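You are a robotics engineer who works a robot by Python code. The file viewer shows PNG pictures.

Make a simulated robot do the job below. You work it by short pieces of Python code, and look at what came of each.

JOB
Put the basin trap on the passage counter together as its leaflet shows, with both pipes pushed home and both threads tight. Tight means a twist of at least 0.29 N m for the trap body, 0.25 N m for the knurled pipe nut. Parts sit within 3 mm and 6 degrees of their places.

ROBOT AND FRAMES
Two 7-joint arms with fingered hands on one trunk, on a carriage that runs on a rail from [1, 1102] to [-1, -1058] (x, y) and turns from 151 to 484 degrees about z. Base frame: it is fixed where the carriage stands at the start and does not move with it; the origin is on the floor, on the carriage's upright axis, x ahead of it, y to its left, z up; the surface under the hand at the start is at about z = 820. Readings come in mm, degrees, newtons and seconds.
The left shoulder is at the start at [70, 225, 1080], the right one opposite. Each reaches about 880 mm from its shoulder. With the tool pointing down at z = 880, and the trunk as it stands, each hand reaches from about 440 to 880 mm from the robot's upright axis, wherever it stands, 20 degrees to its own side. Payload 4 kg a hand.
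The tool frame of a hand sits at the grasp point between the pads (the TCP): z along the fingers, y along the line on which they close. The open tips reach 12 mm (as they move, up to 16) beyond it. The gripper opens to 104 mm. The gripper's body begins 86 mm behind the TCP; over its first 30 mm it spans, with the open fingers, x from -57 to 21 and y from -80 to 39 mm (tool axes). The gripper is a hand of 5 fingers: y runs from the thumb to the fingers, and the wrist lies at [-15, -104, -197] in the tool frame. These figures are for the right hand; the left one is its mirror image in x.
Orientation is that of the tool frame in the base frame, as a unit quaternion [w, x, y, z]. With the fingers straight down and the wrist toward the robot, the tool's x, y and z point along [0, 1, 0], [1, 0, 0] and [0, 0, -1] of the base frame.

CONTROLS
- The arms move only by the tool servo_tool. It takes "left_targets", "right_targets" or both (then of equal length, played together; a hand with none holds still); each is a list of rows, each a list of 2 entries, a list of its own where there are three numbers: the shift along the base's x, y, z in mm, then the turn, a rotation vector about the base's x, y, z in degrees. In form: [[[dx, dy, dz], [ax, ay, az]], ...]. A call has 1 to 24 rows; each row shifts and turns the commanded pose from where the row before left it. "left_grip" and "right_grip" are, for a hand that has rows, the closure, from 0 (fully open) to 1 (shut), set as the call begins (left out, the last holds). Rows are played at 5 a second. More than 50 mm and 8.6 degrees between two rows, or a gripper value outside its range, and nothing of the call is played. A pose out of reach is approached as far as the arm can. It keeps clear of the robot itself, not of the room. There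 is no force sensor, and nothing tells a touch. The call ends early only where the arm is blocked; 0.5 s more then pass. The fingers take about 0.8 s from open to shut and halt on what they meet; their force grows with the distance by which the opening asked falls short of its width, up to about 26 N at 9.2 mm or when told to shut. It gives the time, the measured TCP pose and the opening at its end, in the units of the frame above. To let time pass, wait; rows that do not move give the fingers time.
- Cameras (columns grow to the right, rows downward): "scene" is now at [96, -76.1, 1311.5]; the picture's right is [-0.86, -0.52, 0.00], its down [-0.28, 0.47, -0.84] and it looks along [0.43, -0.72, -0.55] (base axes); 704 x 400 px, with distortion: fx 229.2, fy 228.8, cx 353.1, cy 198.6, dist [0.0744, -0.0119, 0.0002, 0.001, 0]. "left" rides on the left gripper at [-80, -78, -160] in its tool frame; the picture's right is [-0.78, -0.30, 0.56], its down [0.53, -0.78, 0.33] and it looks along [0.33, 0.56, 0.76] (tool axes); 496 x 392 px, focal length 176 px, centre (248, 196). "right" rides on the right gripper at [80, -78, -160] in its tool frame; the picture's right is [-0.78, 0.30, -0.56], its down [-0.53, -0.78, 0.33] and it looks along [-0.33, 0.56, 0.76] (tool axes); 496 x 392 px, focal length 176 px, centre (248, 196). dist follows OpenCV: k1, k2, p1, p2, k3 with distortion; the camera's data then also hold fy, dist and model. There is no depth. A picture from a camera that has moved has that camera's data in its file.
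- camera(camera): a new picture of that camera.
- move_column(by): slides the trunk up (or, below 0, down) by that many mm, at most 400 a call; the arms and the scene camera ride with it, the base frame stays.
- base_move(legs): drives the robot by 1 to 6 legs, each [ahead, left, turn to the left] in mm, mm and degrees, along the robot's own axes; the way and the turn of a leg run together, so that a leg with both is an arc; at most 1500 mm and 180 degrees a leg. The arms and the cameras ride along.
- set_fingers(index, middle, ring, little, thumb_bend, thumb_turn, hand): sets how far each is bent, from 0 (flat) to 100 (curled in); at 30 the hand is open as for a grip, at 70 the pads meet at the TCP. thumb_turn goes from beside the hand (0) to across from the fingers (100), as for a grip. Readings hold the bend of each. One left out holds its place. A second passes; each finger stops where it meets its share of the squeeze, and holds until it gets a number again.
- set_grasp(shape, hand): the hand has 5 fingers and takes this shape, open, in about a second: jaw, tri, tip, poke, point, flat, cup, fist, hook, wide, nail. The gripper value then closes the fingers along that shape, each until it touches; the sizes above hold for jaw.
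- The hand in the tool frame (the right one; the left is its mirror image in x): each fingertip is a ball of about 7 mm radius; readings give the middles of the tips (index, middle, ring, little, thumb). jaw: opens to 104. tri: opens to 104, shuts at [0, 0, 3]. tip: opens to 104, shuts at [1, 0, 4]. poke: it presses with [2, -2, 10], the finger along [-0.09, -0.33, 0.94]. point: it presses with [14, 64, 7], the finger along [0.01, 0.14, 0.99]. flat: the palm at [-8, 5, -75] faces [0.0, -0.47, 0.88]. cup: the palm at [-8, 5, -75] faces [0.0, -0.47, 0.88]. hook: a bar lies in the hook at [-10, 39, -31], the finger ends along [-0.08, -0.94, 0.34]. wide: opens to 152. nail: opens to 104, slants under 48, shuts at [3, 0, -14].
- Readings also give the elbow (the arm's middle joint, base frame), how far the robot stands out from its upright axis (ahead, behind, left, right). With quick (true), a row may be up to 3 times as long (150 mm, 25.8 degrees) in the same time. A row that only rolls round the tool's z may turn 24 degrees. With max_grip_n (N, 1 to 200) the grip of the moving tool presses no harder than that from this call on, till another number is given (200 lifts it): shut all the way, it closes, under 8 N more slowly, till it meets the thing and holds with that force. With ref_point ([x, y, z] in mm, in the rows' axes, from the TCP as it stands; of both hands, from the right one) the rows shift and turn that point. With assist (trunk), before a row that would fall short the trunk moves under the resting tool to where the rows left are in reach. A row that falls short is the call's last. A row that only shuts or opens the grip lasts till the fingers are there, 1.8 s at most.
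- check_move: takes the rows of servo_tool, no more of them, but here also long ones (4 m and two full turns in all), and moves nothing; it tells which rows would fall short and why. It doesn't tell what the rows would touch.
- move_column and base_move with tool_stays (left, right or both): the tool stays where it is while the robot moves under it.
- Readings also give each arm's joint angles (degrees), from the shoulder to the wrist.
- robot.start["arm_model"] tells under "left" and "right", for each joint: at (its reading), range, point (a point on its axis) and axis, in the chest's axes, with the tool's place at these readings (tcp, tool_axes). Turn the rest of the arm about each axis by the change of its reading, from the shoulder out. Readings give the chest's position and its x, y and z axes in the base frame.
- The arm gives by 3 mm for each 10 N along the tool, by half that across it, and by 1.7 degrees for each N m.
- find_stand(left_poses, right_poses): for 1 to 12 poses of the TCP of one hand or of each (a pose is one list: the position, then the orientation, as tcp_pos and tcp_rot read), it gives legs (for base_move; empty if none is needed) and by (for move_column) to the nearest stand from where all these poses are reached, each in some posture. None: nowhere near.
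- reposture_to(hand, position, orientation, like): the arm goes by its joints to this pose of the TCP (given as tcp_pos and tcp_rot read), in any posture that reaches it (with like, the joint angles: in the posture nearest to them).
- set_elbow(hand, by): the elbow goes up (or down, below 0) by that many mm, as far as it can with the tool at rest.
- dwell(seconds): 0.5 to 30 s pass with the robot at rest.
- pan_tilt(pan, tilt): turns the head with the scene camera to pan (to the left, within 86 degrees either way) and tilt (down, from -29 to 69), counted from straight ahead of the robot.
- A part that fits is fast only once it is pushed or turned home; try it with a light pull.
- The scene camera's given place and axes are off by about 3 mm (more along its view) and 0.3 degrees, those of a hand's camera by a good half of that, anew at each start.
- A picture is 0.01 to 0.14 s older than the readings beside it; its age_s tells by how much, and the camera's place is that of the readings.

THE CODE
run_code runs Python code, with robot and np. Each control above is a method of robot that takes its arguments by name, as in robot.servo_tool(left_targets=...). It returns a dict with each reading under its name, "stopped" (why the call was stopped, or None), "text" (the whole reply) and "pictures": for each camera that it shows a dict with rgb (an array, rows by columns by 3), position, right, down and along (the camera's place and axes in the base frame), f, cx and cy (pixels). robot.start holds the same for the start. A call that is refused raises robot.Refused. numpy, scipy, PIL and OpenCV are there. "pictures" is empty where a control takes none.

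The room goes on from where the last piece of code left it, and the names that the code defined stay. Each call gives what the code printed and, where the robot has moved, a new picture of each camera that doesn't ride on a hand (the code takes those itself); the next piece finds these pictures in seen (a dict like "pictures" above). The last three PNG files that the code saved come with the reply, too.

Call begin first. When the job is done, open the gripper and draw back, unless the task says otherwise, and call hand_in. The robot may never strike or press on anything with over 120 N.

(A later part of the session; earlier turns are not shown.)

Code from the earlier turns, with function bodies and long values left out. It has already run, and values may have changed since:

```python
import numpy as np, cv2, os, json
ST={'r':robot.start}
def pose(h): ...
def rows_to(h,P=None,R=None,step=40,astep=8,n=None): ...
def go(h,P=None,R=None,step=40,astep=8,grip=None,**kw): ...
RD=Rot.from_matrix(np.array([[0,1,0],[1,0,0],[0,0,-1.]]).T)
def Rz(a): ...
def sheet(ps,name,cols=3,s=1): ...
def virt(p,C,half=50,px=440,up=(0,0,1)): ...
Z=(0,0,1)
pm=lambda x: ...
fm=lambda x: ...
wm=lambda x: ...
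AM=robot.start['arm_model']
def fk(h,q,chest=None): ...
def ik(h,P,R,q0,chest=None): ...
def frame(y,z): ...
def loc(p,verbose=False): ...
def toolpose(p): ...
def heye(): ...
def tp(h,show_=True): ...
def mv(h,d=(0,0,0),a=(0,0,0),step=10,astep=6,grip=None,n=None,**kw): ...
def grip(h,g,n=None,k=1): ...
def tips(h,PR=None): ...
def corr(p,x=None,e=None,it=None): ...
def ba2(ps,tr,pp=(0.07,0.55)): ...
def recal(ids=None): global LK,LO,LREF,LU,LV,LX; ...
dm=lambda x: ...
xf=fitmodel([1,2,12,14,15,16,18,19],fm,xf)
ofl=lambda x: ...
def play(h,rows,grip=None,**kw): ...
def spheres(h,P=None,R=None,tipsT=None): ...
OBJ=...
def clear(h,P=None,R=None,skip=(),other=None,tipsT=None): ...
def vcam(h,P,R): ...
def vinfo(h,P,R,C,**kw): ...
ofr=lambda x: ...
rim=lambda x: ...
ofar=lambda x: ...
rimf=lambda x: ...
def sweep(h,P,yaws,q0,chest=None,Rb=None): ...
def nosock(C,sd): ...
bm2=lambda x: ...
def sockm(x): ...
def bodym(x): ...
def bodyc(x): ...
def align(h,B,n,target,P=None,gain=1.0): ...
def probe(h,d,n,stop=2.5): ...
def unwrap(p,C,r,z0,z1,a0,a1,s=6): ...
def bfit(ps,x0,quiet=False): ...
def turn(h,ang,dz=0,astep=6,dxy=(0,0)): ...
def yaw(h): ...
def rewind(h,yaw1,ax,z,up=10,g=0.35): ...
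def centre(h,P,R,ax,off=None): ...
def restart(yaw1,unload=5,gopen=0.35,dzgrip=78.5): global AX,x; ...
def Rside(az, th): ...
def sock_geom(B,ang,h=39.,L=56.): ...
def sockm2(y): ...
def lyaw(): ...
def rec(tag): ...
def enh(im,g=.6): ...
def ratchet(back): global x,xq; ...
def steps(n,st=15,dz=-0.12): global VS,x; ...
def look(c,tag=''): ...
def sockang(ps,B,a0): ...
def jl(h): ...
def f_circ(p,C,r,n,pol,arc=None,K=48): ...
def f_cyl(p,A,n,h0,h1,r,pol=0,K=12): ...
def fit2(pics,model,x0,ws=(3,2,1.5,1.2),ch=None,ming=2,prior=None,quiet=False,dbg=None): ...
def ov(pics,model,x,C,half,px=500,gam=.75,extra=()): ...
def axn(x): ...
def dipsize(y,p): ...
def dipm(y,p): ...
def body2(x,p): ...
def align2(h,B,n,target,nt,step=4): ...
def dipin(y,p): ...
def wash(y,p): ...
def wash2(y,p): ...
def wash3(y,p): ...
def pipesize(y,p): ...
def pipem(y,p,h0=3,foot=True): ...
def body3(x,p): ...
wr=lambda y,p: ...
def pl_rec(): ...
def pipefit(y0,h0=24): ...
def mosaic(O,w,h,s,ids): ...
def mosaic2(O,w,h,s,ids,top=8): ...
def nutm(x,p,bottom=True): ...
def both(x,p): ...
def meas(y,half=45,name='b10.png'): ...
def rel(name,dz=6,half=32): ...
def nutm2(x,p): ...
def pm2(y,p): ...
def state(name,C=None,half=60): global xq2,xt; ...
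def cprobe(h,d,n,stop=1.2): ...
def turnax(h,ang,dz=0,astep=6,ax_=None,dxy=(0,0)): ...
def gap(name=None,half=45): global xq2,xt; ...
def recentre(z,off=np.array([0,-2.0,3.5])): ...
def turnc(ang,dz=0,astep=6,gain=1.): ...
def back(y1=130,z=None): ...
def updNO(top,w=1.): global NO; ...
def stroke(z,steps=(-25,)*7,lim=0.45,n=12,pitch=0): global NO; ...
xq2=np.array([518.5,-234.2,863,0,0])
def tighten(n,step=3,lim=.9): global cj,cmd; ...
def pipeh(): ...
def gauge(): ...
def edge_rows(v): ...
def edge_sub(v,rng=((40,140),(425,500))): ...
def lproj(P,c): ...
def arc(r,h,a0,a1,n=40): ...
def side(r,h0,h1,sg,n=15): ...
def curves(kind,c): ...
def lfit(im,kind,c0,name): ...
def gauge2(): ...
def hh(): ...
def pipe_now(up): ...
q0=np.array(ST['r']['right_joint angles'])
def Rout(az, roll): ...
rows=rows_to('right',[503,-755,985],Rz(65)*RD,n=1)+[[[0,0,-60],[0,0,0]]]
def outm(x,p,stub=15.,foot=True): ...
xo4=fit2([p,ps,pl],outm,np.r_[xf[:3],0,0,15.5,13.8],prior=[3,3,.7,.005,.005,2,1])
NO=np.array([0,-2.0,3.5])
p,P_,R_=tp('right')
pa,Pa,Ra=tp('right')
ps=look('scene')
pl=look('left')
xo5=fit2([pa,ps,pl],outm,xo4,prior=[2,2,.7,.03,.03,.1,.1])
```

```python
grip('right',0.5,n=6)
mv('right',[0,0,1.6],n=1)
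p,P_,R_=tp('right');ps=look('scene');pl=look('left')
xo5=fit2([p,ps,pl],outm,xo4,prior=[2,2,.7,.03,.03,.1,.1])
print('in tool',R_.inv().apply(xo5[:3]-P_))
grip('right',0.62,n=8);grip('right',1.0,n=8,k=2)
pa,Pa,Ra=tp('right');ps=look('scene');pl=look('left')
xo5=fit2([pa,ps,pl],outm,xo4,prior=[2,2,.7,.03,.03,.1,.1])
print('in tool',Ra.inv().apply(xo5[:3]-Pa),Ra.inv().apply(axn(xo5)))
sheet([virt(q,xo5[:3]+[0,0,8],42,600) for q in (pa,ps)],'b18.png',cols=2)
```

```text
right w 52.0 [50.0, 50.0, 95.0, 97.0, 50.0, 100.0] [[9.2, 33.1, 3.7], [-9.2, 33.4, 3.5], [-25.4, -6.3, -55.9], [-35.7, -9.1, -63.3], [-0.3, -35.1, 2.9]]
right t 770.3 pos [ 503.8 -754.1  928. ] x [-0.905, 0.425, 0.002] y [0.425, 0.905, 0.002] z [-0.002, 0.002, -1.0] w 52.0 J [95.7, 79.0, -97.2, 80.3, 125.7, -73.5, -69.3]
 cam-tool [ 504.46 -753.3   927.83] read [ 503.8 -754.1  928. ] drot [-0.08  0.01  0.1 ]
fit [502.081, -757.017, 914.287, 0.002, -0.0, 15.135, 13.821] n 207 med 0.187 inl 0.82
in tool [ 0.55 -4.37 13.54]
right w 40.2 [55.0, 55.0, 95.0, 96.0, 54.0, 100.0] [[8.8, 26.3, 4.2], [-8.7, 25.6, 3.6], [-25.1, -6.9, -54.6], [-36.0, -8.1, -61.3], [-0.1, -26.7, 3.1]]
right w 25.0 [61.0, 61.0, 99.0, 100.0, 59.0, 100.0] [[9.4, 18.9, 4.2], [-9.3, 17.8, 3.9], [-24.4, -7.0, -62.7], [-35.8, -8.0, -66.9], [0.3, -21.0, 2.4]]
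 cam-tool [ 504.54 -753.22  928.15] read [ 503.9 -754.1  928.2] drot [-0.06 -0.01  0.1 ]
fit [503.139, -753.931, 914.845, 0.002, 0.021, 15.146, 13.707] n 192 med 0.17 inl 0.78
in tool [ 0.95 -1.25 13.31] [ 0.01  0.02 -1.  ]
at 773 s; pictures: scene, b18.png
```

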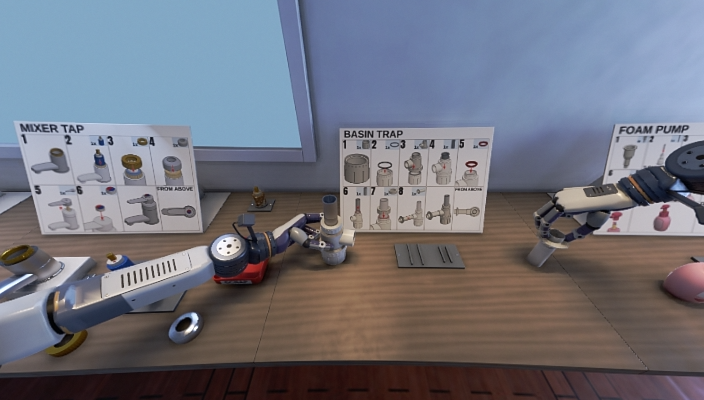

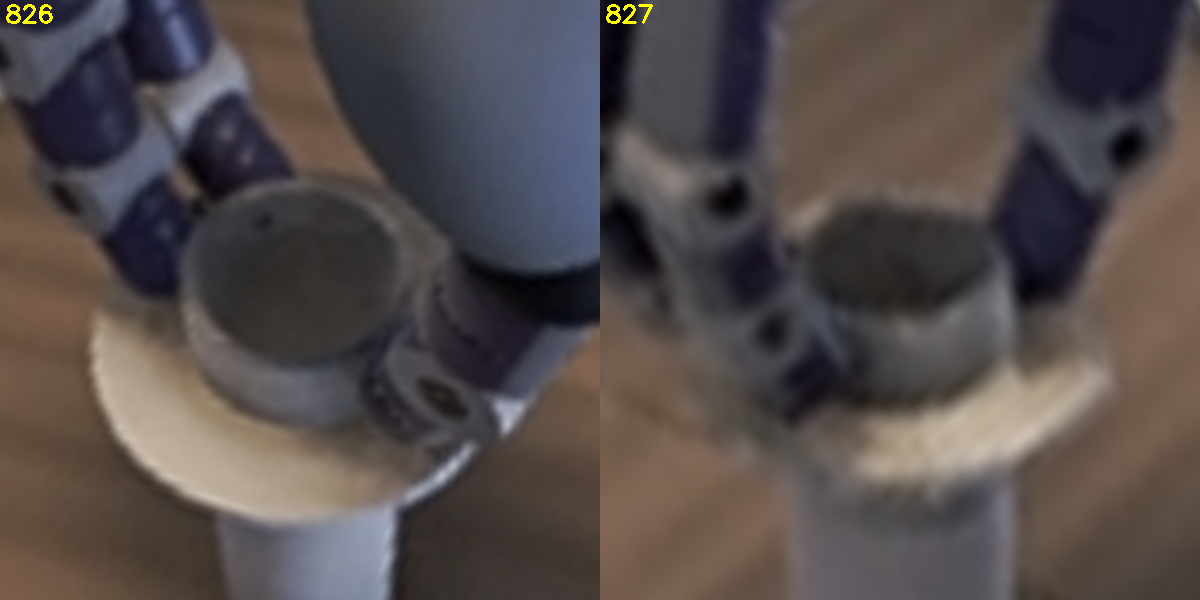

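```python
grip('right',1.0,n=18,k=2)
mv('right',[0,0,30],step=6)
pa,Pa,Ra=tp('right');ps=look('scene');pl=look('left')
OL=np.array([0.95,-1.25,13.3]);ON=np.array([0.01,0.02,-1.])
def x_out(P,R):
    n=R.apply(ON);return np.r_[P+R.apply(OL),n[0]/n[2],n[1]/n[2],15.14,13.8]
xo5=fit2([pa,ps,pl],outm,x_out(Pa,Ra),prior=[2,2,1,.03,.03,.1,.1])
OL=Ra.inv().apply(xo5[:3]-Pa);ON=Ra.inv().apply(axn(xo5));print('in tool',OL,ON,ST['r']['right_fingertips'])
OBJ.pop('outlet',None)
rows=rows_to('right',[470,-480,965],Rz(50)*RD,n=1)
rows+=[[[0,0,0],[0,0,-50]],[[15,10,-10],[45,0,0]],[[10,20,-10],[45,0,0]]]
r=robot.check_move(right_targets=rows);print(r['text'][:500])
```

```text
right w 22.9 [61.0, 62.0, 100.0, 100.0, 60.0, 100.0] [[9.0, 18.5, 3.9], [-9.3, 17.8, 3.9], [-24.9, -5.9, -65.0], [-36.5, -5.6, -70.5], [-0.1, -20.9, 4.1]]
right t 775.4 pos [ 504.3 -755.1  957. ] x [-0.905, 0.425, 0.004] y [0.425, 0.905, 0.001] z [-0.003, 0.003, -1.0] w 22.7 J [98.0, 78.9, -94.8, 79.9, 124.7, -77.5, -66.7]
 cam-tool [ 504.34 -754.44  958.25] read [ 504.3 -755.1  957. ] drot [-0.11 -0.08  0.07]
fit [503.302, -754.641, 944.527, 0.011, 0.018, 15.135, 13.725] n 189 med 0.21 inl 0.76
in tool [ 0.82 -0.62 13.73] [ 0.    0.02 -1.  ] [[9.0, 18.5, 3.9], [-9.3, 17.8, 3.9], [-24.9, -3.8, -64.7], [-37.3, -5.9, -70.0], [0.2, -20.0, 3.6]]
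every row is in reach
right fingertips at the last pose, as now bent (base frame): [[512.0, -445.0, 956.0], [512.0, -445.0, 938.0], [491.0, -514.0, 922.0], [489.0, -519.0, 910.0], [474.0, -446.0, 946.0]]
at 775 s; pictures: scene
```

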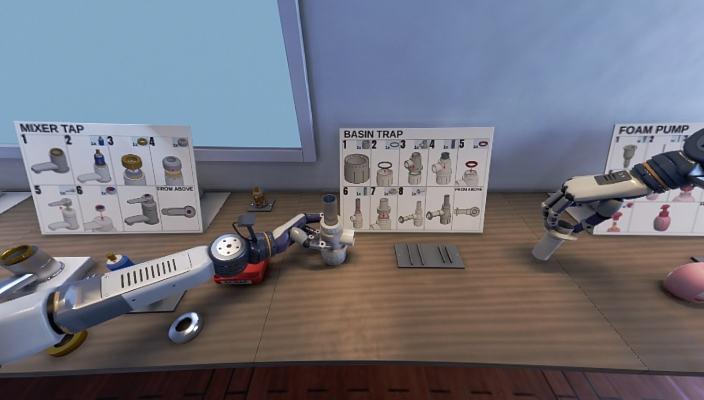

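```python
go('right',[470,-480,965],Rz(50)*RD,step=20)
go('right',[470,-480,965],Rz(0)*RD,astep=5)
mv('right',[15,10,-10],[45,0,0],astep=4)
def outg(x,p):
    # x: flange centre, azimuth, elevation of the foot direction
    C=np.array(x[:3]);a,e=np.radians(x[3:5]);n=-np.array([np.cos(a)*np.cos(e),np.sin(a)*np.cos(e),np.sin(e)])
    F=[f_cyl(p,C,n,-90,-28,15.9,K=20)]
    if (p['position']-C)@n>10: F+=[f_circ(p,C,30.35,n,0,(-1,1)),f_circ(p,C+n*15.14,13.8,n,1)]
    else: F+=[f_circ(p,C-n*1.5,30.35,n,0,(-1,1))]
    if (p['position']-(C-n*94.1))@n<0: F+=[f_circ(p,C-n*94.1,13.8,n,1)]
    else: F+=[f_circ(p,C-n*94.1,15.9,n,0,(0.1,1))]
    return F
def fd(x):
    a,e=np.radians(x[3:5]);return np.array([np.cos(a)*np.cos(e),np.sin(a)*np.cos(e),np.sin(e)])
def outfit(name=None,quiet=False):
    global OL,ON
    pa,Pa,Ra=tp('right',False);ps=look('scene');pl=look('left')
    d=-Ra.apply(ON);x0=np.r_[Pa+Ra.apply(OL),np.degrees(np.arctan2(d[1],d[0])),np.degrees(np.arcsin(d[2]/np.linalg.norm(d)))]
    x=fit2([pa,ps,pl],outg,x0,prior=[1.5,1.5,1.5,3,3],quiet=quiet)
    OL=Ra.inv().apply(x[:3]-Pa);ON=Ra.inv().apply(-fd(x));print('in tool',OL,ON.round(3).tolist(),'foot',x[:3]+fd(x)*94.1)
    if name: sheet(ov([pa,ps,pl],outg,x,x[:3]+fd(x)*45,80,px=600),name)
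    return x,(pa,ps,pl)
xg,pp=outfit('b18.png');print(ST['r']['right_fingertips'])
```

```text
right t 778.8 pos [ 468.7 -479.1  967.3] x [-0.771, 0.636, -0.006] y [0.636, 0.771, 0.0] z [0.005, -0.004, -1.0] w 22.8 J [103.2, 67.6, -98.7, 123.3, 92.3, -53.4, 5.8]
right t 781.5 pos [ 470.1 -479.3  964. ] x [0.003, 1.0, 0.001] y [1.0, -0.003, 0.001] z [0.001, 0.001, -1.0] w 21.7 J [104.0, 59.6, -99.3, 133.6, 60.7, -77.7, 78.4]
right t 784.3 pos [ 484.4 -470.2  955.8] x [0.002, 0.705, 0.709] y [1.0, 0.002, -0.004] z [-0.004, 0.709, -0.705] w 21.7 J [87.8, 79.2, -97.1, 126.6, 76.4, -27.7, 68.5]
fit [483.991, -459.804, 945.072, 91.29, -45.85] n 401 med 0.187 inl 0.73
in tool [ 0.74 -0.53 14.26] [0.015, 0.011, -1.0] foot [ 482.52 -394.28  877.55]
[[9.3, 17.7, 4.7], [-9.3, 17.8, 3.9], [-24.9, -3.8, -64.7], [-37.3, -5.9, -70.0], [1.7, -19.9, 3.3]]
at 784 s; pictures: scene, b18.png
```

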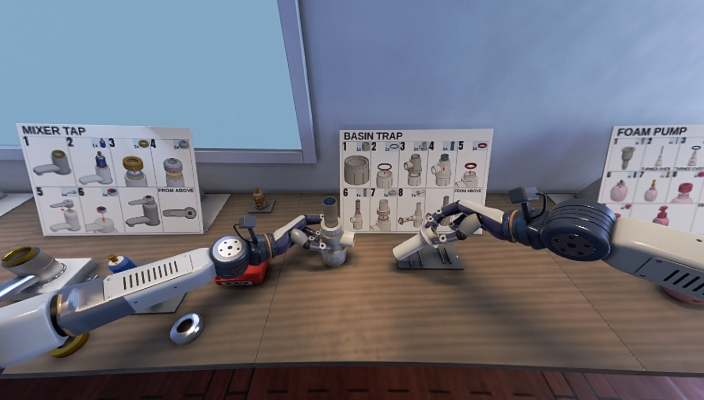

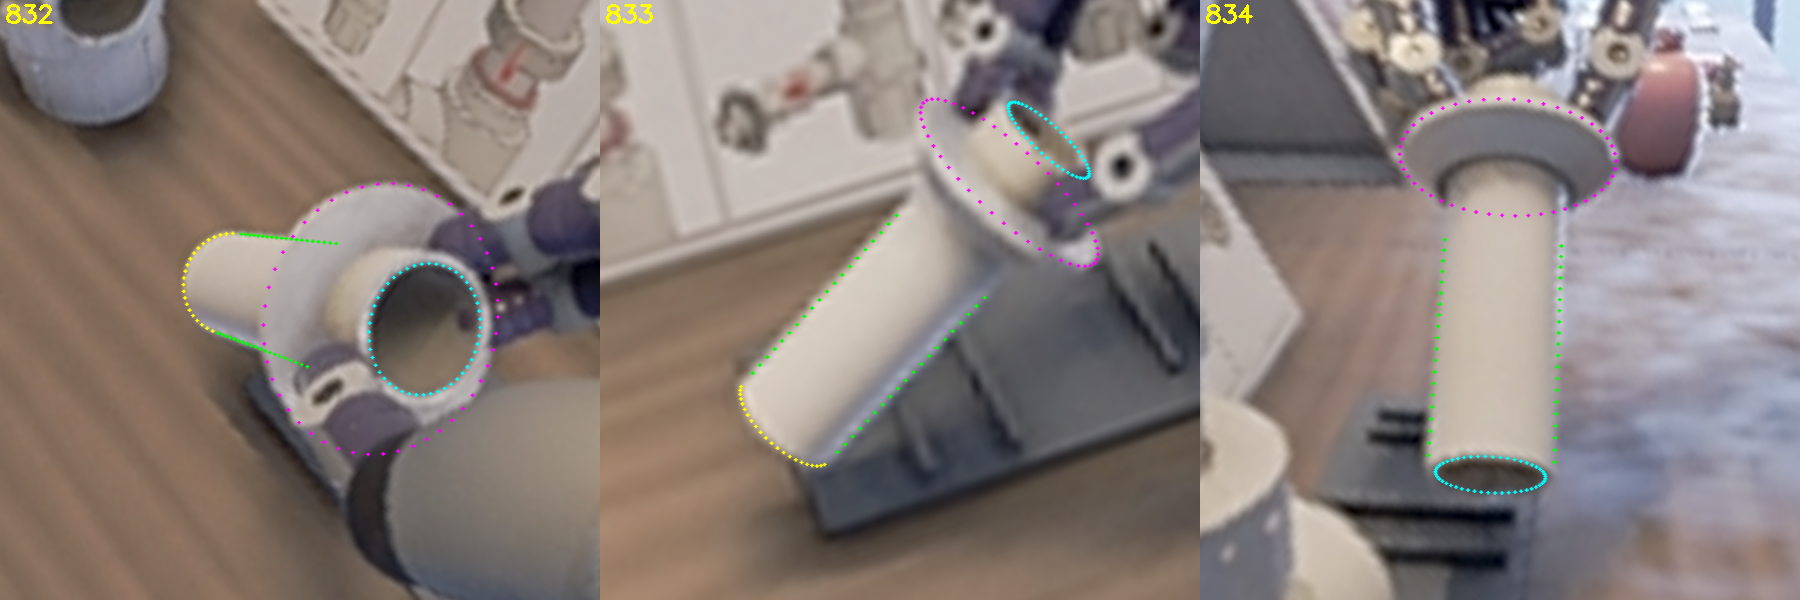

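```python
R=Rout(85,0)
go('right',[500,-432,925],R,step=10,astep=4,max_grip_n=14)
xg,pp=outfit('b18.png');print(ST['r']['right_fingertips'],clear('right'))
def sockm(x,p):
    n=axn(x);B=np.array(x[:3]);a=np.radians(x[5]);d=np.array([np.cos(a),np.sin(a),0]);d=d-n*(d@n);d/=np.linalg.norm(d)
    A=B+n*x[6];M=A+d*x[7]
    F=[f_circ(p,B+n*65.4,29.17,n,-1,(0,1)),f_circ(p,B+n*16.7,36.26,n,-1,(0,1)),f_cyl(p,B,n,25,60,29.17),f_circ(p,B+n*89.4,25.7,n,0,(-1,1)),f_circ(p,B+n*73.9,25.7,n,0,(.3,1))]
    F+=[f_cyl(p,A,d,33,x[7]-1,x[8],K=14)]
    if (p['position']-M)@d>10: F+=[f_circ(p,M,x[9],d,1),f_circ(p,M,x[8],d,0,(-1,0))]
    else: F+=[f_circ(p,M,x[8],d,0,(0,1))]
    return F
def mouth(x):
    n=axn(x);a=np.radians(x[5]);d=np.array([np.cos(a),np.sin(a),0]);d=d-n*(d@n);d/=np.linalg.norm(d)
    return x[:3]+n*x[6]+d*x[7],-d
xk=fit2(pp,sockm,np.r_[xq2,-95,39,56,20,16.5],prior=[2,2,.5,.02,.02,3,1,1,.5,.5])
print(mouth(xk))
sheet(ov(pp,sockm,xk,mouth(xk)[0]+[0,15,0],70,px=600),'b19.png')
```

```text
right t 787.2 pos [ 499.4 -432.4  924.4] x [0.001, 0.003, 1.0] y [0.996, -0.089, -0.001] z [0.089, 0.996, -0.003] w 22.0 J [4.2, 53.8, -24.6, 113.6, 141.1, -14.8, -1.5]
fit [500.598, -417.167, 924.87, 86.835, 1.246] n 321 med 0.276 inl 0.69
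in tool [ 2.14 -1.14 14.09] [-0.024, 0.032, -0.999] foot [ 505.79 -323.23  926.92]
[[9.4, 19.6, 4.6], [-8.6, 18.2, 5.0], [-24.9, -3.8, -64.7], [-37.3, -5.9, -70.0], [1.7, -19.9, 3.3]] {'table': 35, 'leaflet': 56, 'trap': 151, 'hand': 175}
fit [517.345, -233.279, 862.675, 0.001, 0.001, -99.863, 41.667, 56.314, 17.357, 17.501] n 462 med 0.199 inl 0.7
(array([ 507.73, -288.73,  904.39]), array([ 0.17,  0.99, -0.  ]))
at 787 s; pictures: scene, b18.png, b19.png
```

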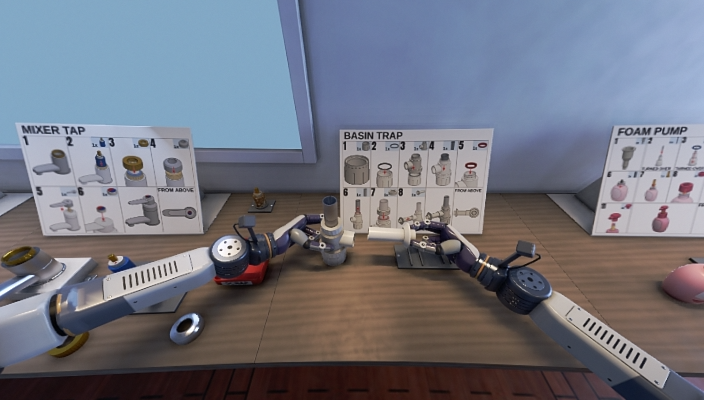

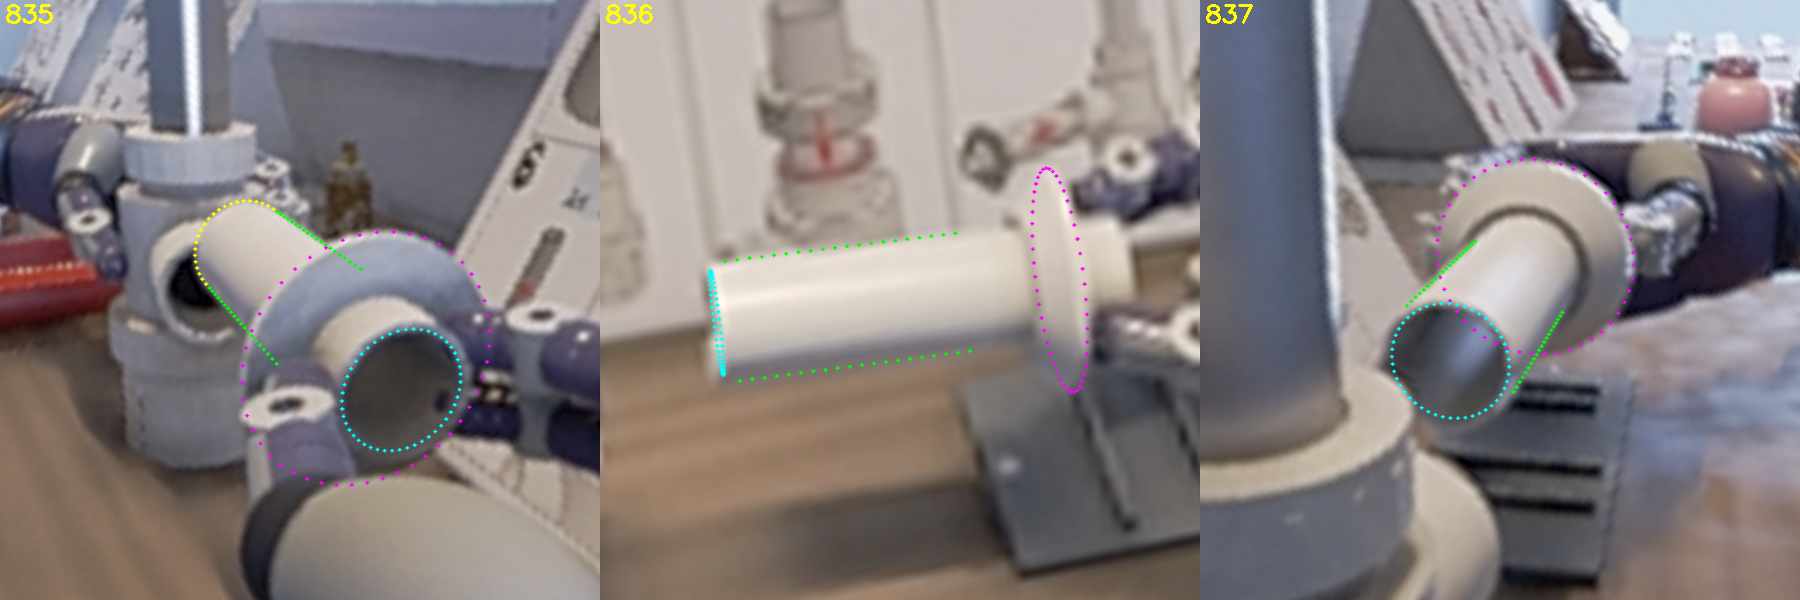

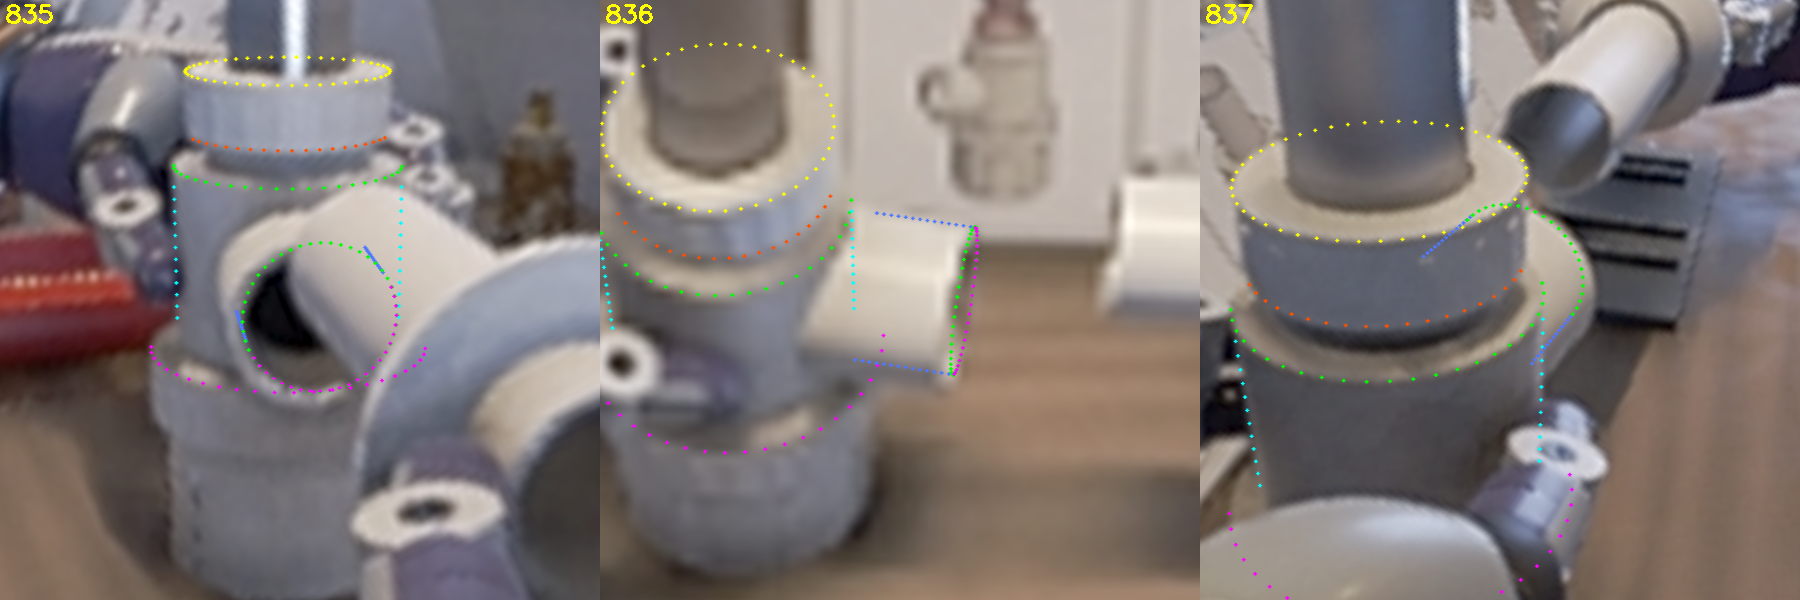

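```python
grip('left',0.38,n=10)
P,R=pose('left');mv('left',-R.apply([0,0,3.0])*[1,1,0],n=1)
grip('left',1.0,n=10,k=1);grip('left',1.0,n=26,k=1)
go('right',[520,-440,907],Rout(84,0),step=8)
xg,pp=outfit('b18.png');print(ST['r']['right_fingertips'],clear('right'))
xk=fit2(pp,sockm,np.r_[xq2,-96,39.5,56.2,20,16.5],prior=[2,2,.5,.02,.02,3,1,.5,.05,.1])
print(mouth(xk))
sheet(ov(pp,sockm,xk,mouth(xk)[0]+[0,10,0],55,px=600),'b19.png')
```

```text
left w 66.2 [45.0, 45.0, 96.0, 98.0, 44.0, 99.0] [[-9.3, 40.7, 3.2], [9.3, 39.6, 3.5], [24.8, -7.1, -55.7], [37.2, -7.6, -63.5], [0.0, -40.5, 3.2]]
left t 789.2 pos [ 519.7 -227.9  902.7] x [0.023, 0.26, -0.965] y [0.996, -0.094, -0.001] z [-0.091, -0.961, -0.261] w 66.0 J [51.7, 57.2, -76.9, 110.0, 141.1, -4.2, 3.0]
left w 51.1 [51.0, 51.0, 98.0, 99.0, 51.0, 100.0] [[-8.6, 32.0, 3.7], [9.4, 31.6, 3.6], [25.1, -7.5, -60.0], [35.7, -8.0, -65.9], [0.6, -34.8, 3.0]]
left w 45.9 [51.0, 51.0, 100.0, 100.0, 55.0, 100.0] [[-8.6, 32.0, 3.7], [9.4, 30.9, 4.2], [25.0, -6.0, -64.4], [35.6, -5.7, -70.3], [-0.2, -33.5, 3.1]]
right t 792.6 pos [ 521.3 -439.1  905.4] x [-0.001, 0.003, 1.0] y [0.994, -0.105, 0.001] z [0.105, 0.994, -0.003] w 23.1 J [5.9, 50.4, -24.6, 108.1, 140.2, -17.6, -2.8]
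fit [521.539, -423.93, 906.677, 86.884, 0.057] n 290 med 0.202 inl 0.73
in tool [ 1.53 -1.21 14.96] [-0.004, 0.05, -0.999] foot [ 526.65 -329.97  906.77]
[[8.9, 18.7, 5.1], [-9.0, 17.5, 3.9], [-24.9, -3.8, -64.7], [-37.3, -5.9, -70.0], [1.2, -20.6, 2.2]] {'table': 16, 'leaflet': 29, 'trap': 157, 'hand': 183}
fit [517.623, -233.207, 862.664, -0.005, -0.002, -101.854, 41.522, 55.973, 16.692, 15.883] n 497 med 0.216 inl 0.66
(array([ 505.93, -288.06,  904.04]), array([0.21, 0.98, 0.  ]))
at 793 s; pictures: scene, b18.png, b19.png
```

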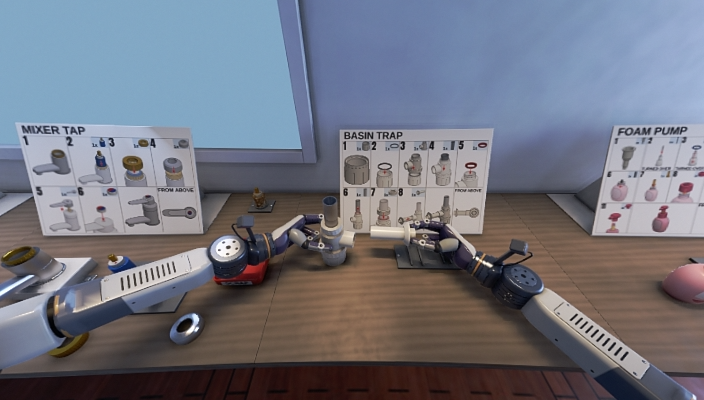

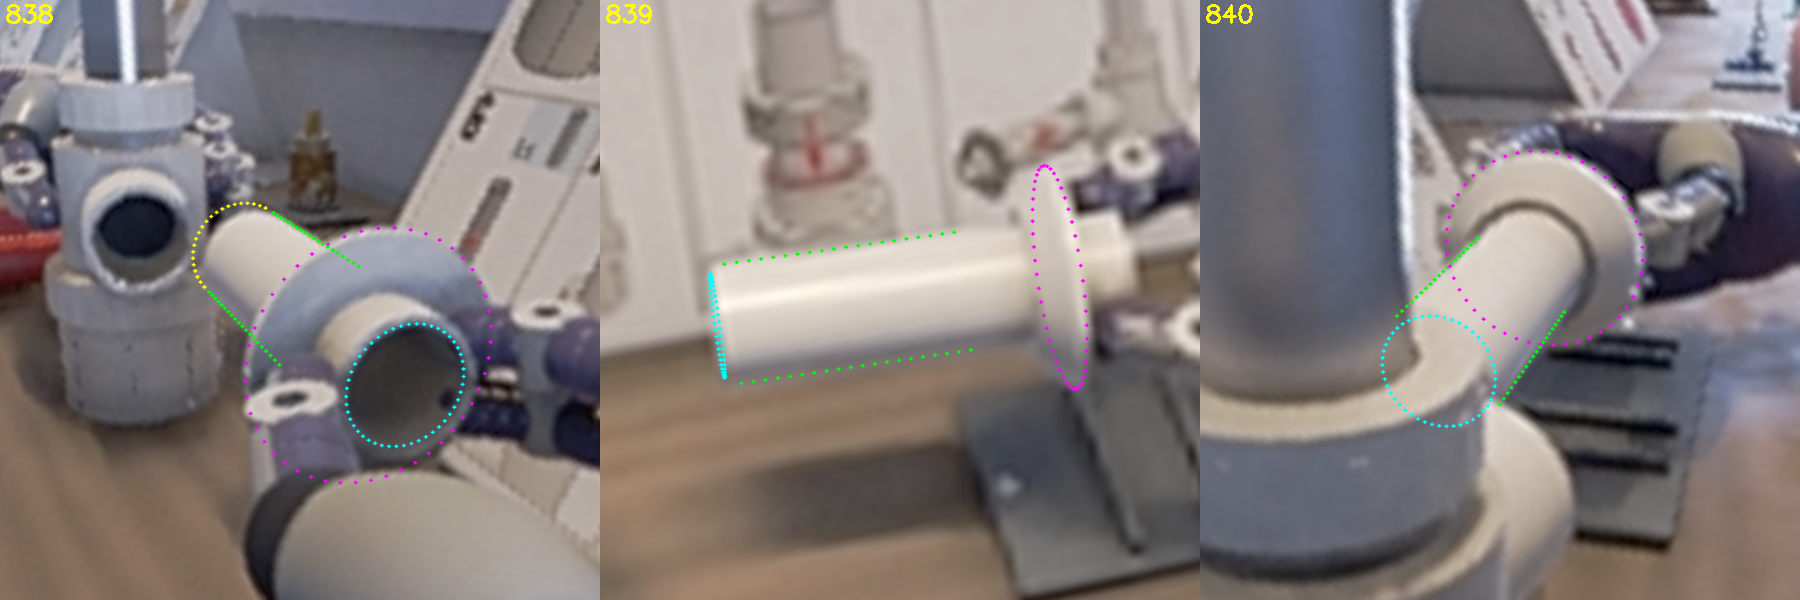

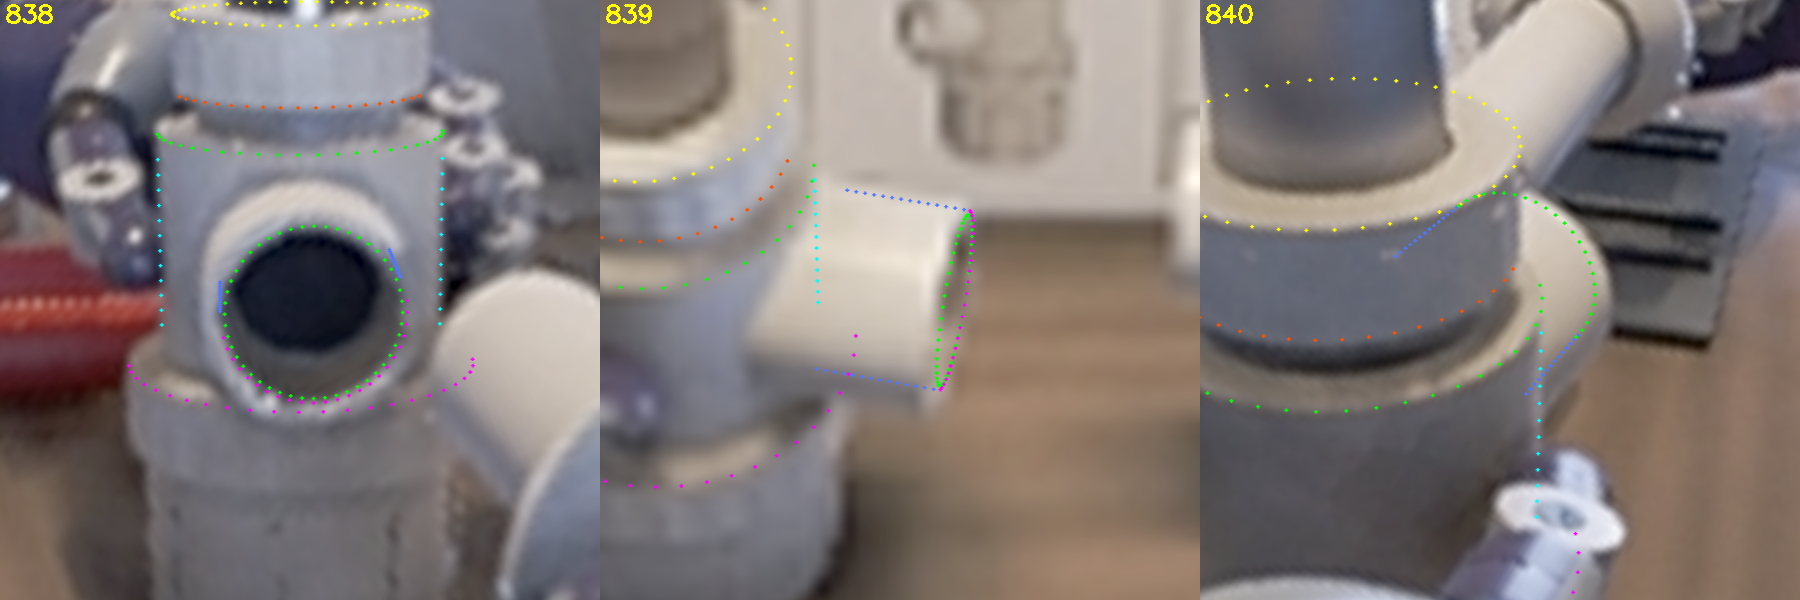

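```python
def sockm2(x,p): return sockm(np.r_[x,19.8,16.3],p)
xk=fit2(pp,sockm2,np.r_[xk[:5],-102,41.3,56.2],ws=(2,1.5,1.2,1.2))
print(mouth(xk))
sheet(ov(pp,sockm2,xk,mouth(xk)[0]+[0,10,0],45,px=600),'b19.png')
for az in (78,):
  for yy in (-410,-375):
    M,dI=mouth(xk);P=M+dI*(yy-M[1])/dI[1];R=Rout(az+3,0)
    q,e=ik('right',P,R,np.array(ST['r']['right_joint angles']));pts=fk('right',q)[2]
    print(P,q.round(0),round(e,1),clear('right',P,R),'elbow',pts[3].round(0),'wrist',pts[5].round(0))
```

```text
fit [517.477, -233.31, 862.675, -0.003, -0.0, -102.434, 40.269, 54.992] n 475 med 0.198 inl 0.7
(array([ 505.5 , -287.03,  902.89]), array([0.22, 0.98, 0.  ]))
[ 478.39 -410.    902.75] [ -2.  50. -24. 118. 138.  -8.  -5.] 0.0 {'table': 13, 'leaflet': 67, 'trap': 130, 'hand': 163} elbow [  79. -768.  906.] wrist [ 344. -588.  888.]
[ 486.1  -375.    902.79] [  6.  49. -35. 118. 138.  -1.  -5.] 0.0 {'table': 13, 'leaflet': 61, 'trap': 95, 'hand': 127} elbow [ 109. -762.  903.] wrist [ 352. -553.  888.]
at 793 s; pictures: b19.png
```

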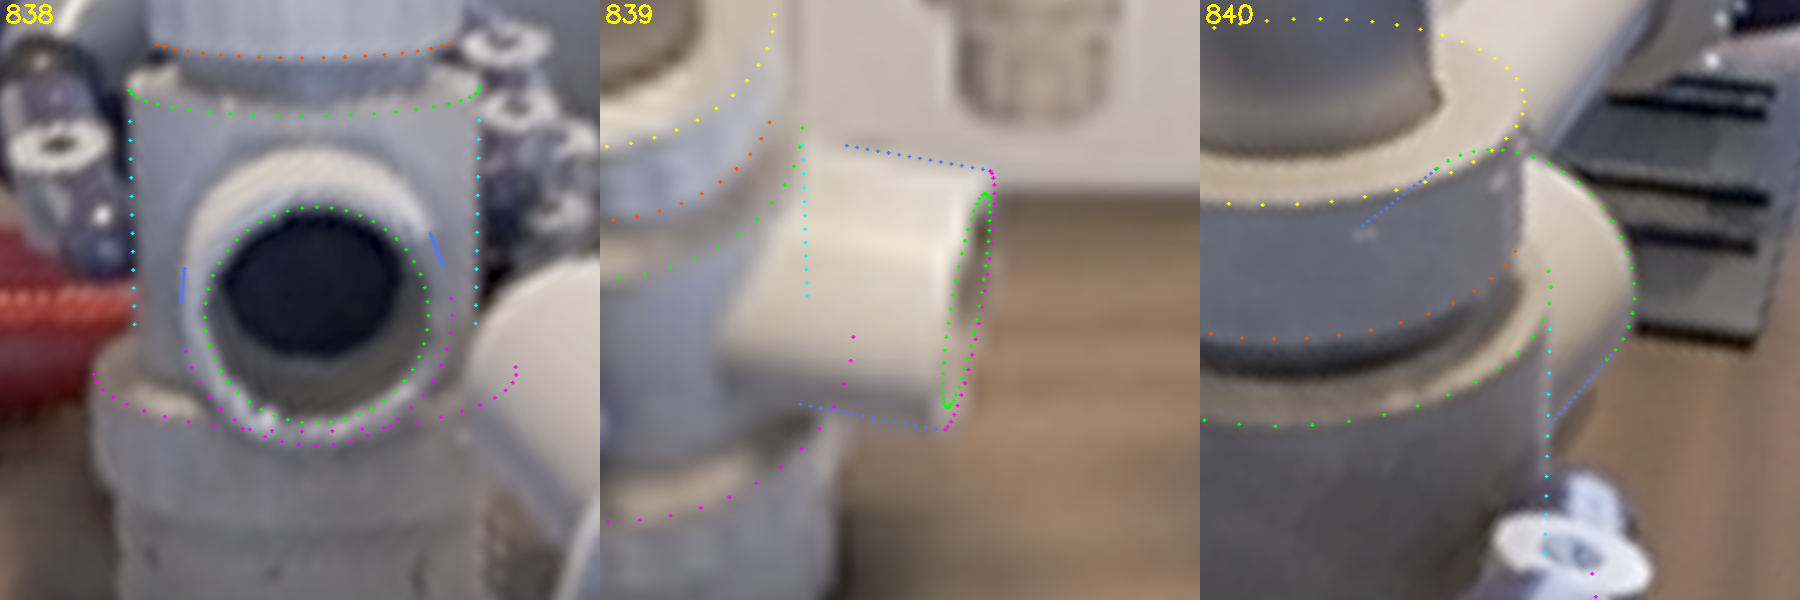

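```python
M,dI=mouth(xk)
def line_up(xg,s,step=6,astep=3):
    F=xg[:3]+fd(xg)*94.1;d=fd(xg);P=pose('right')[0];Pc=tp('right',False)[1]
    a=np.cross(d,dI);a=np.degrees(np.arcsin(np.linalg.norm(a)))*a/np.linalg.norm(a)
    return mv('right',M+dI*s-F,a,ref_point=(F-Pc).tolist(),step=step,astep=astep)
def err(xg):
    F=xg[:3]+fd(xg)*94.1;e=F-M;side_=np.cross(dI,Z)
    print('foot rel mouth: along %.2f side %.2f up %.2f  dang side %.2f up %.2f'%(e@dI,e@side_,e[2],np.degrees(fd(xg)@side_),np.degrees(fd(xg)[2]-dI[2])));return e
line_up(xg,-8,step=10)
xg,pp=outfit();e=err(xg)
xk=fit2(pp,sockm2,xk,ws=(1.5,1.2),prior=[1,1,1,.02,.02,1,.3,.3]);print(mouth(xk))
sheet(ov(pp,lambda x,p:outg(xg,p)+sockm2(xk,p)[5:],0,M-dI*20,55,px=600),'b19.png');print(ST['r']['right_fingertips'],clear('right'))
```

```text
right t 794.1 pos [ 481.1 -402.3  902.6] x [0.001, 0.001, 1.0] y [0.965, -0.263, -0.001] z [0.263, 0.965, -0.001] w 23.0 J [-2.6, 49.3, -27.6, 121.1, 135.4, 2.6, -4.7]
fit [483.501, -389.109, 901.94, 76.037, -1.37] n 308 med 0.22 inl 0.68
in tool [ 1.13 -1.25 13.29] [0.024, 0.02, -1.0] foot [ 506.2  -297.82  899.69]
foot rel mouth: along -10.39 side 3.01 up -3.20  dang side 1.53 up -1.43
fit [517.178, -232.683, 862.496, 0.0, -0.01, -102.453, 39.923, 55.068] n 436 med 0.187 inl 0.78
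(array([ 505.3 , -286.85,  901.88]), array([0.22, 0.98, 0.01]))
[[9.2, 17.8, 3.7], [-9.0, 17.5, 3.9], [-24.9, -3.8, -64.7], [-37.3, -5.9, -70.0], [-0.1, -21.1, 2.9]] {'table': 13, 'leaflet': 70, 'trap': 125, 'hand': 152}
at 794 s; pictures: scene, b19.png
```

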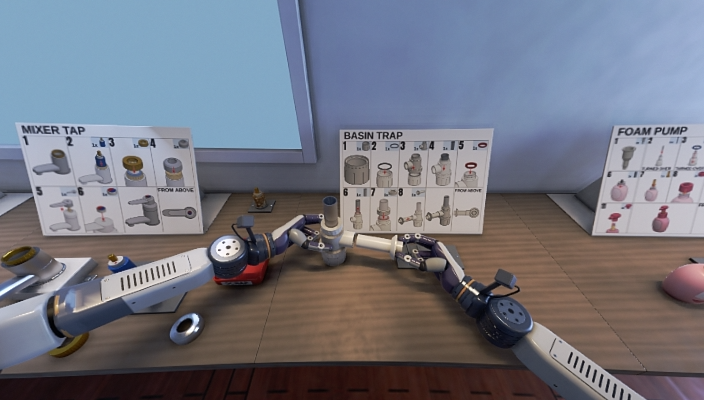

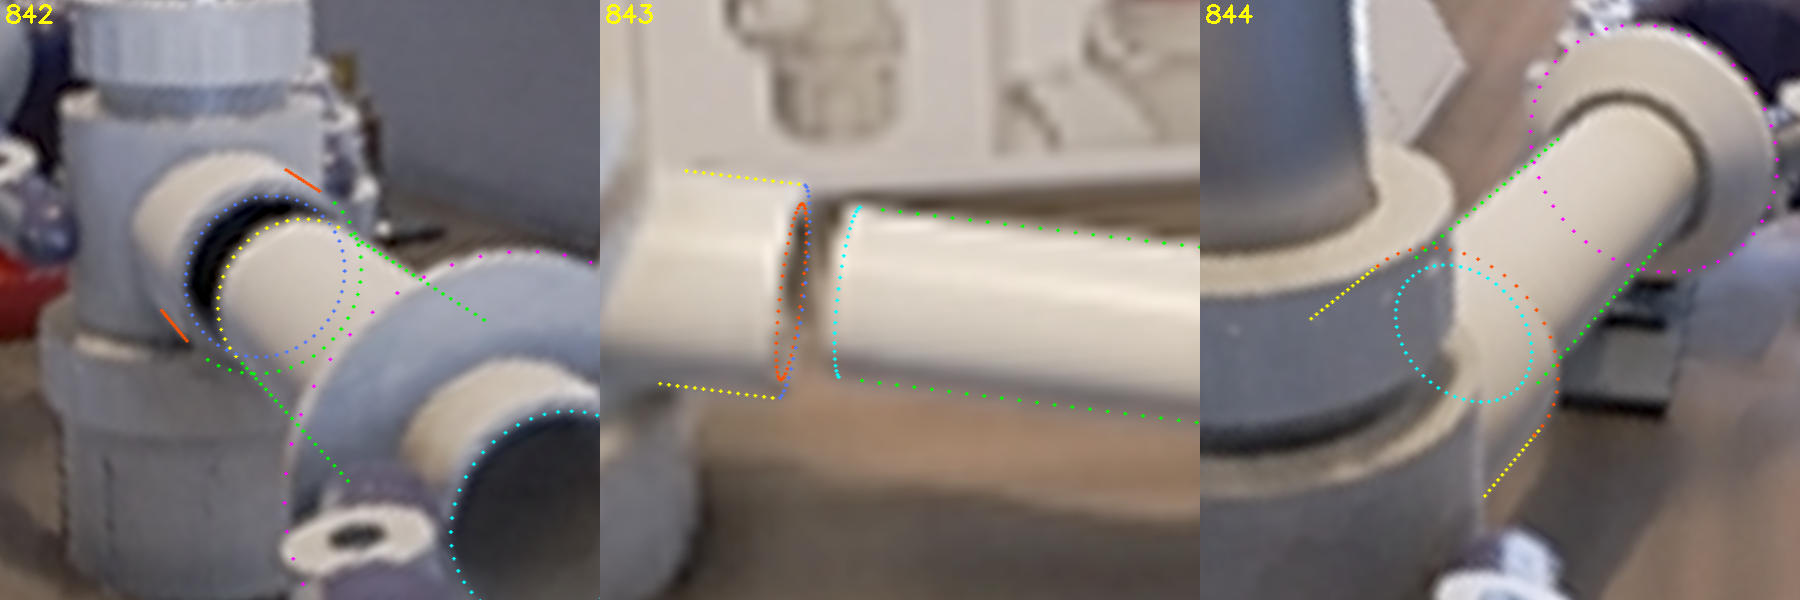

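```python
M,dI=mouth(xk);dI[2]=0.003;dI/=np.linalg.norm(dI)
line_up(xg,-3,step=5)
def both_out(name='b19.png',half=45):
    global xg,xk,M,dI
    xg,pp=outfit(quiet=True)
    xk=fit2(pp,sockm2,xk,ws=(1.5,1.2),prior=[1,1,1,.02,.02,1,.3,.3],quiet=True);M,dI=mouth(xk);print('trap',xk.round(3).tolist(),'M',M)
    e=err(xg)
    vs=ov(pp,lambda x,p:outg(xg,p)+sockm2(xk,p)[5:],0,M-dI*8,half,px=600)
    sheet(vs,name);return pp
pp=both_out(half=38);print(ST['r']['right_fingertips'])
sheet([virt(q,M,30,600) for q in pp],'b18.png')
```

```text
right t 795.0 pos [ 481.7 -395.   902. ] x [-0.004, -0.027, 1.0] y [0.971, -0.237, -0.002] z [0.237, 0.971, 0.027] w 22.2 J [-2.6, 46.6, -26.7, 119.7, 134.7, -0.3, -4.8]
in tool [ 1.45 -1.26 13.45] [0.006, 0.023, -1.0] foot [ 503.93 -290.05  904.96]
trap [517.011, -232.358, 862.46, 0.001, -0.012, -102.859, 40.553, 54.465] M [ 504.94 -285.94  902.38]
foot rel mouth: along -4.20 side -0.07 up 2.58  dang side -0.41 up 0.57
[[9.2, 17.8, 3.7], [-7.6, 18.2, 3.0], [-24.9, -3.8, -64.7], [-37.3, -5.9, -70.0], [-0.1, -21.1, 2.9]]
at 795 s; pictures: scene, b19.png, b18.png
```

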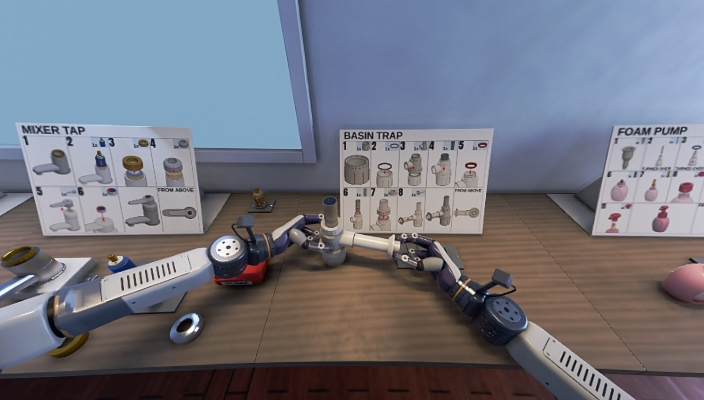

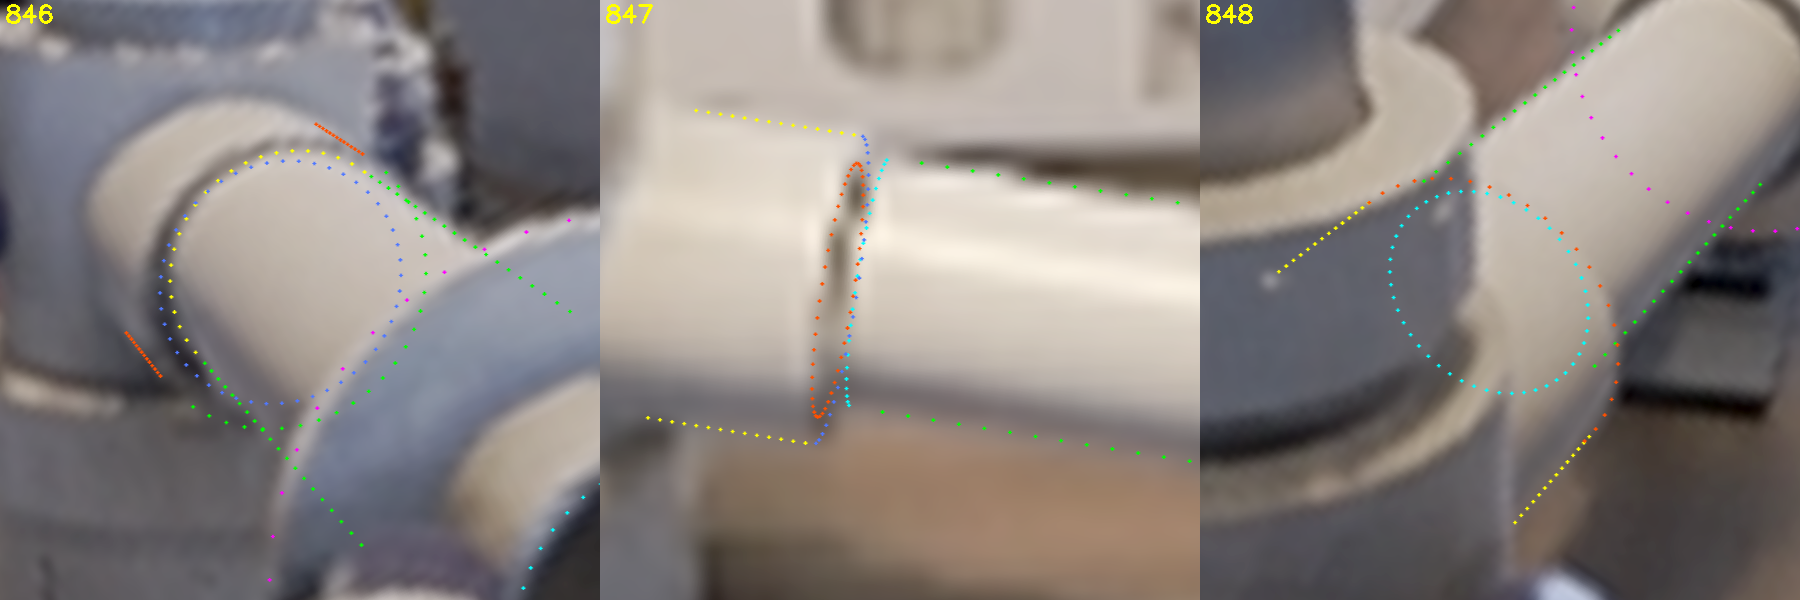

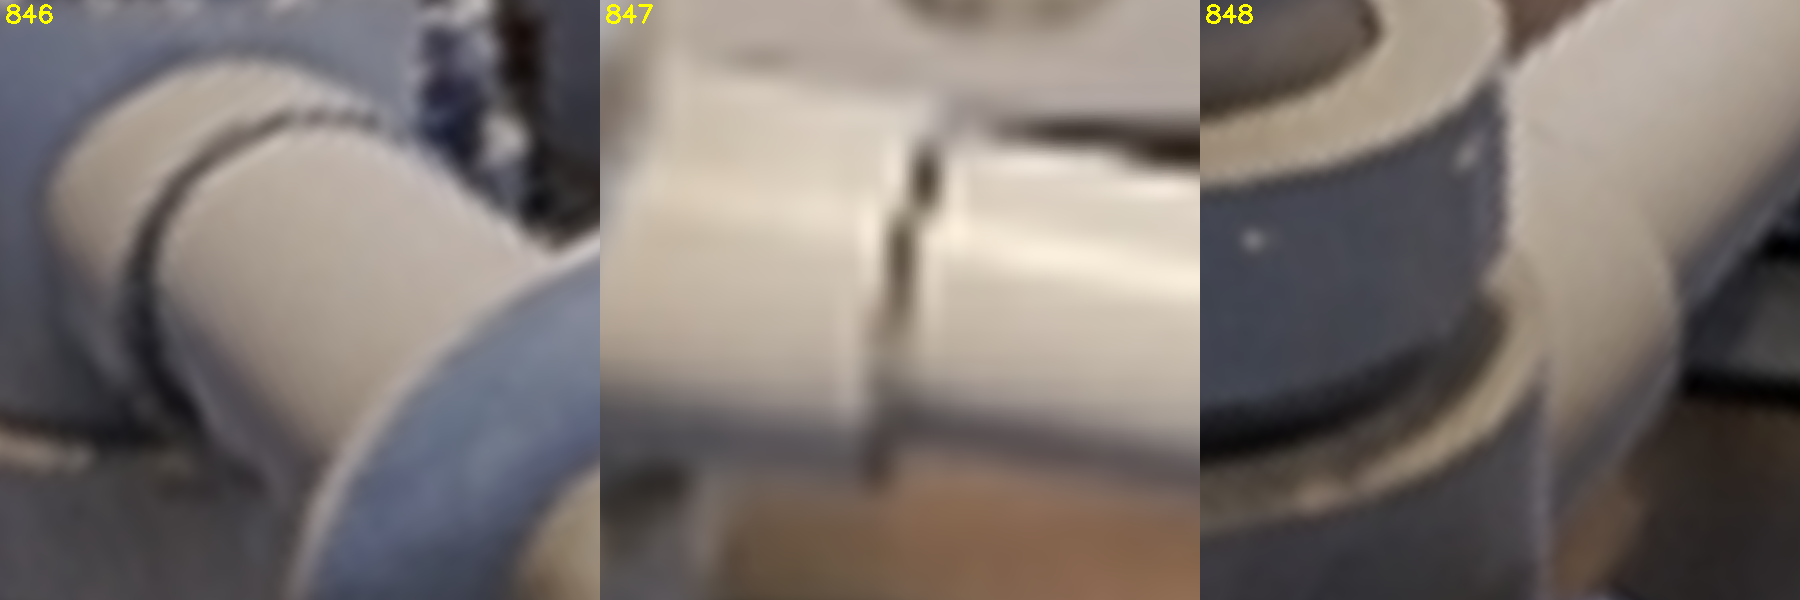

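```python
dI=np.array([np.cos(np.radians(77.4)),np.sin(np.radians(77.4)),0]);sd=np.cross(dI,Z);DI=dI.copy()
mv('right',np.array([0,0,-2.0])+DI*2.5,n=2)
pp=both_out(half=38)
sheet([virt(q,M,30,600) for q in pp],'b18.png')
```

```text
right t 795.9 pos [ 482.6 -392.   900.3] x [-0.004, -0.027, 1.0] y [0.971, -0.237, -0.002] z [0.237, 0.971, 0.027] w 22.2 J [-2.5, 46.1, -27.1, 119.5, 134.4, -0.2, -4.9]
in tool [ 1.48 -1.17 13.92] [-0.021, 0.039, -0.999] foot [ 502.98 -286.68  905.  ]
trap [517.085, -232.608, 862.381, 0.001, -0.012, -104.088, 41.427, 52.865] M [ 504.26 -284.36  903.23]
foot rel mouth: along -2.54 side -0.68 up 1.77  dang side -2.54 up 2.17
at 796 s; pictures: scene, b19.png, b18.png
```

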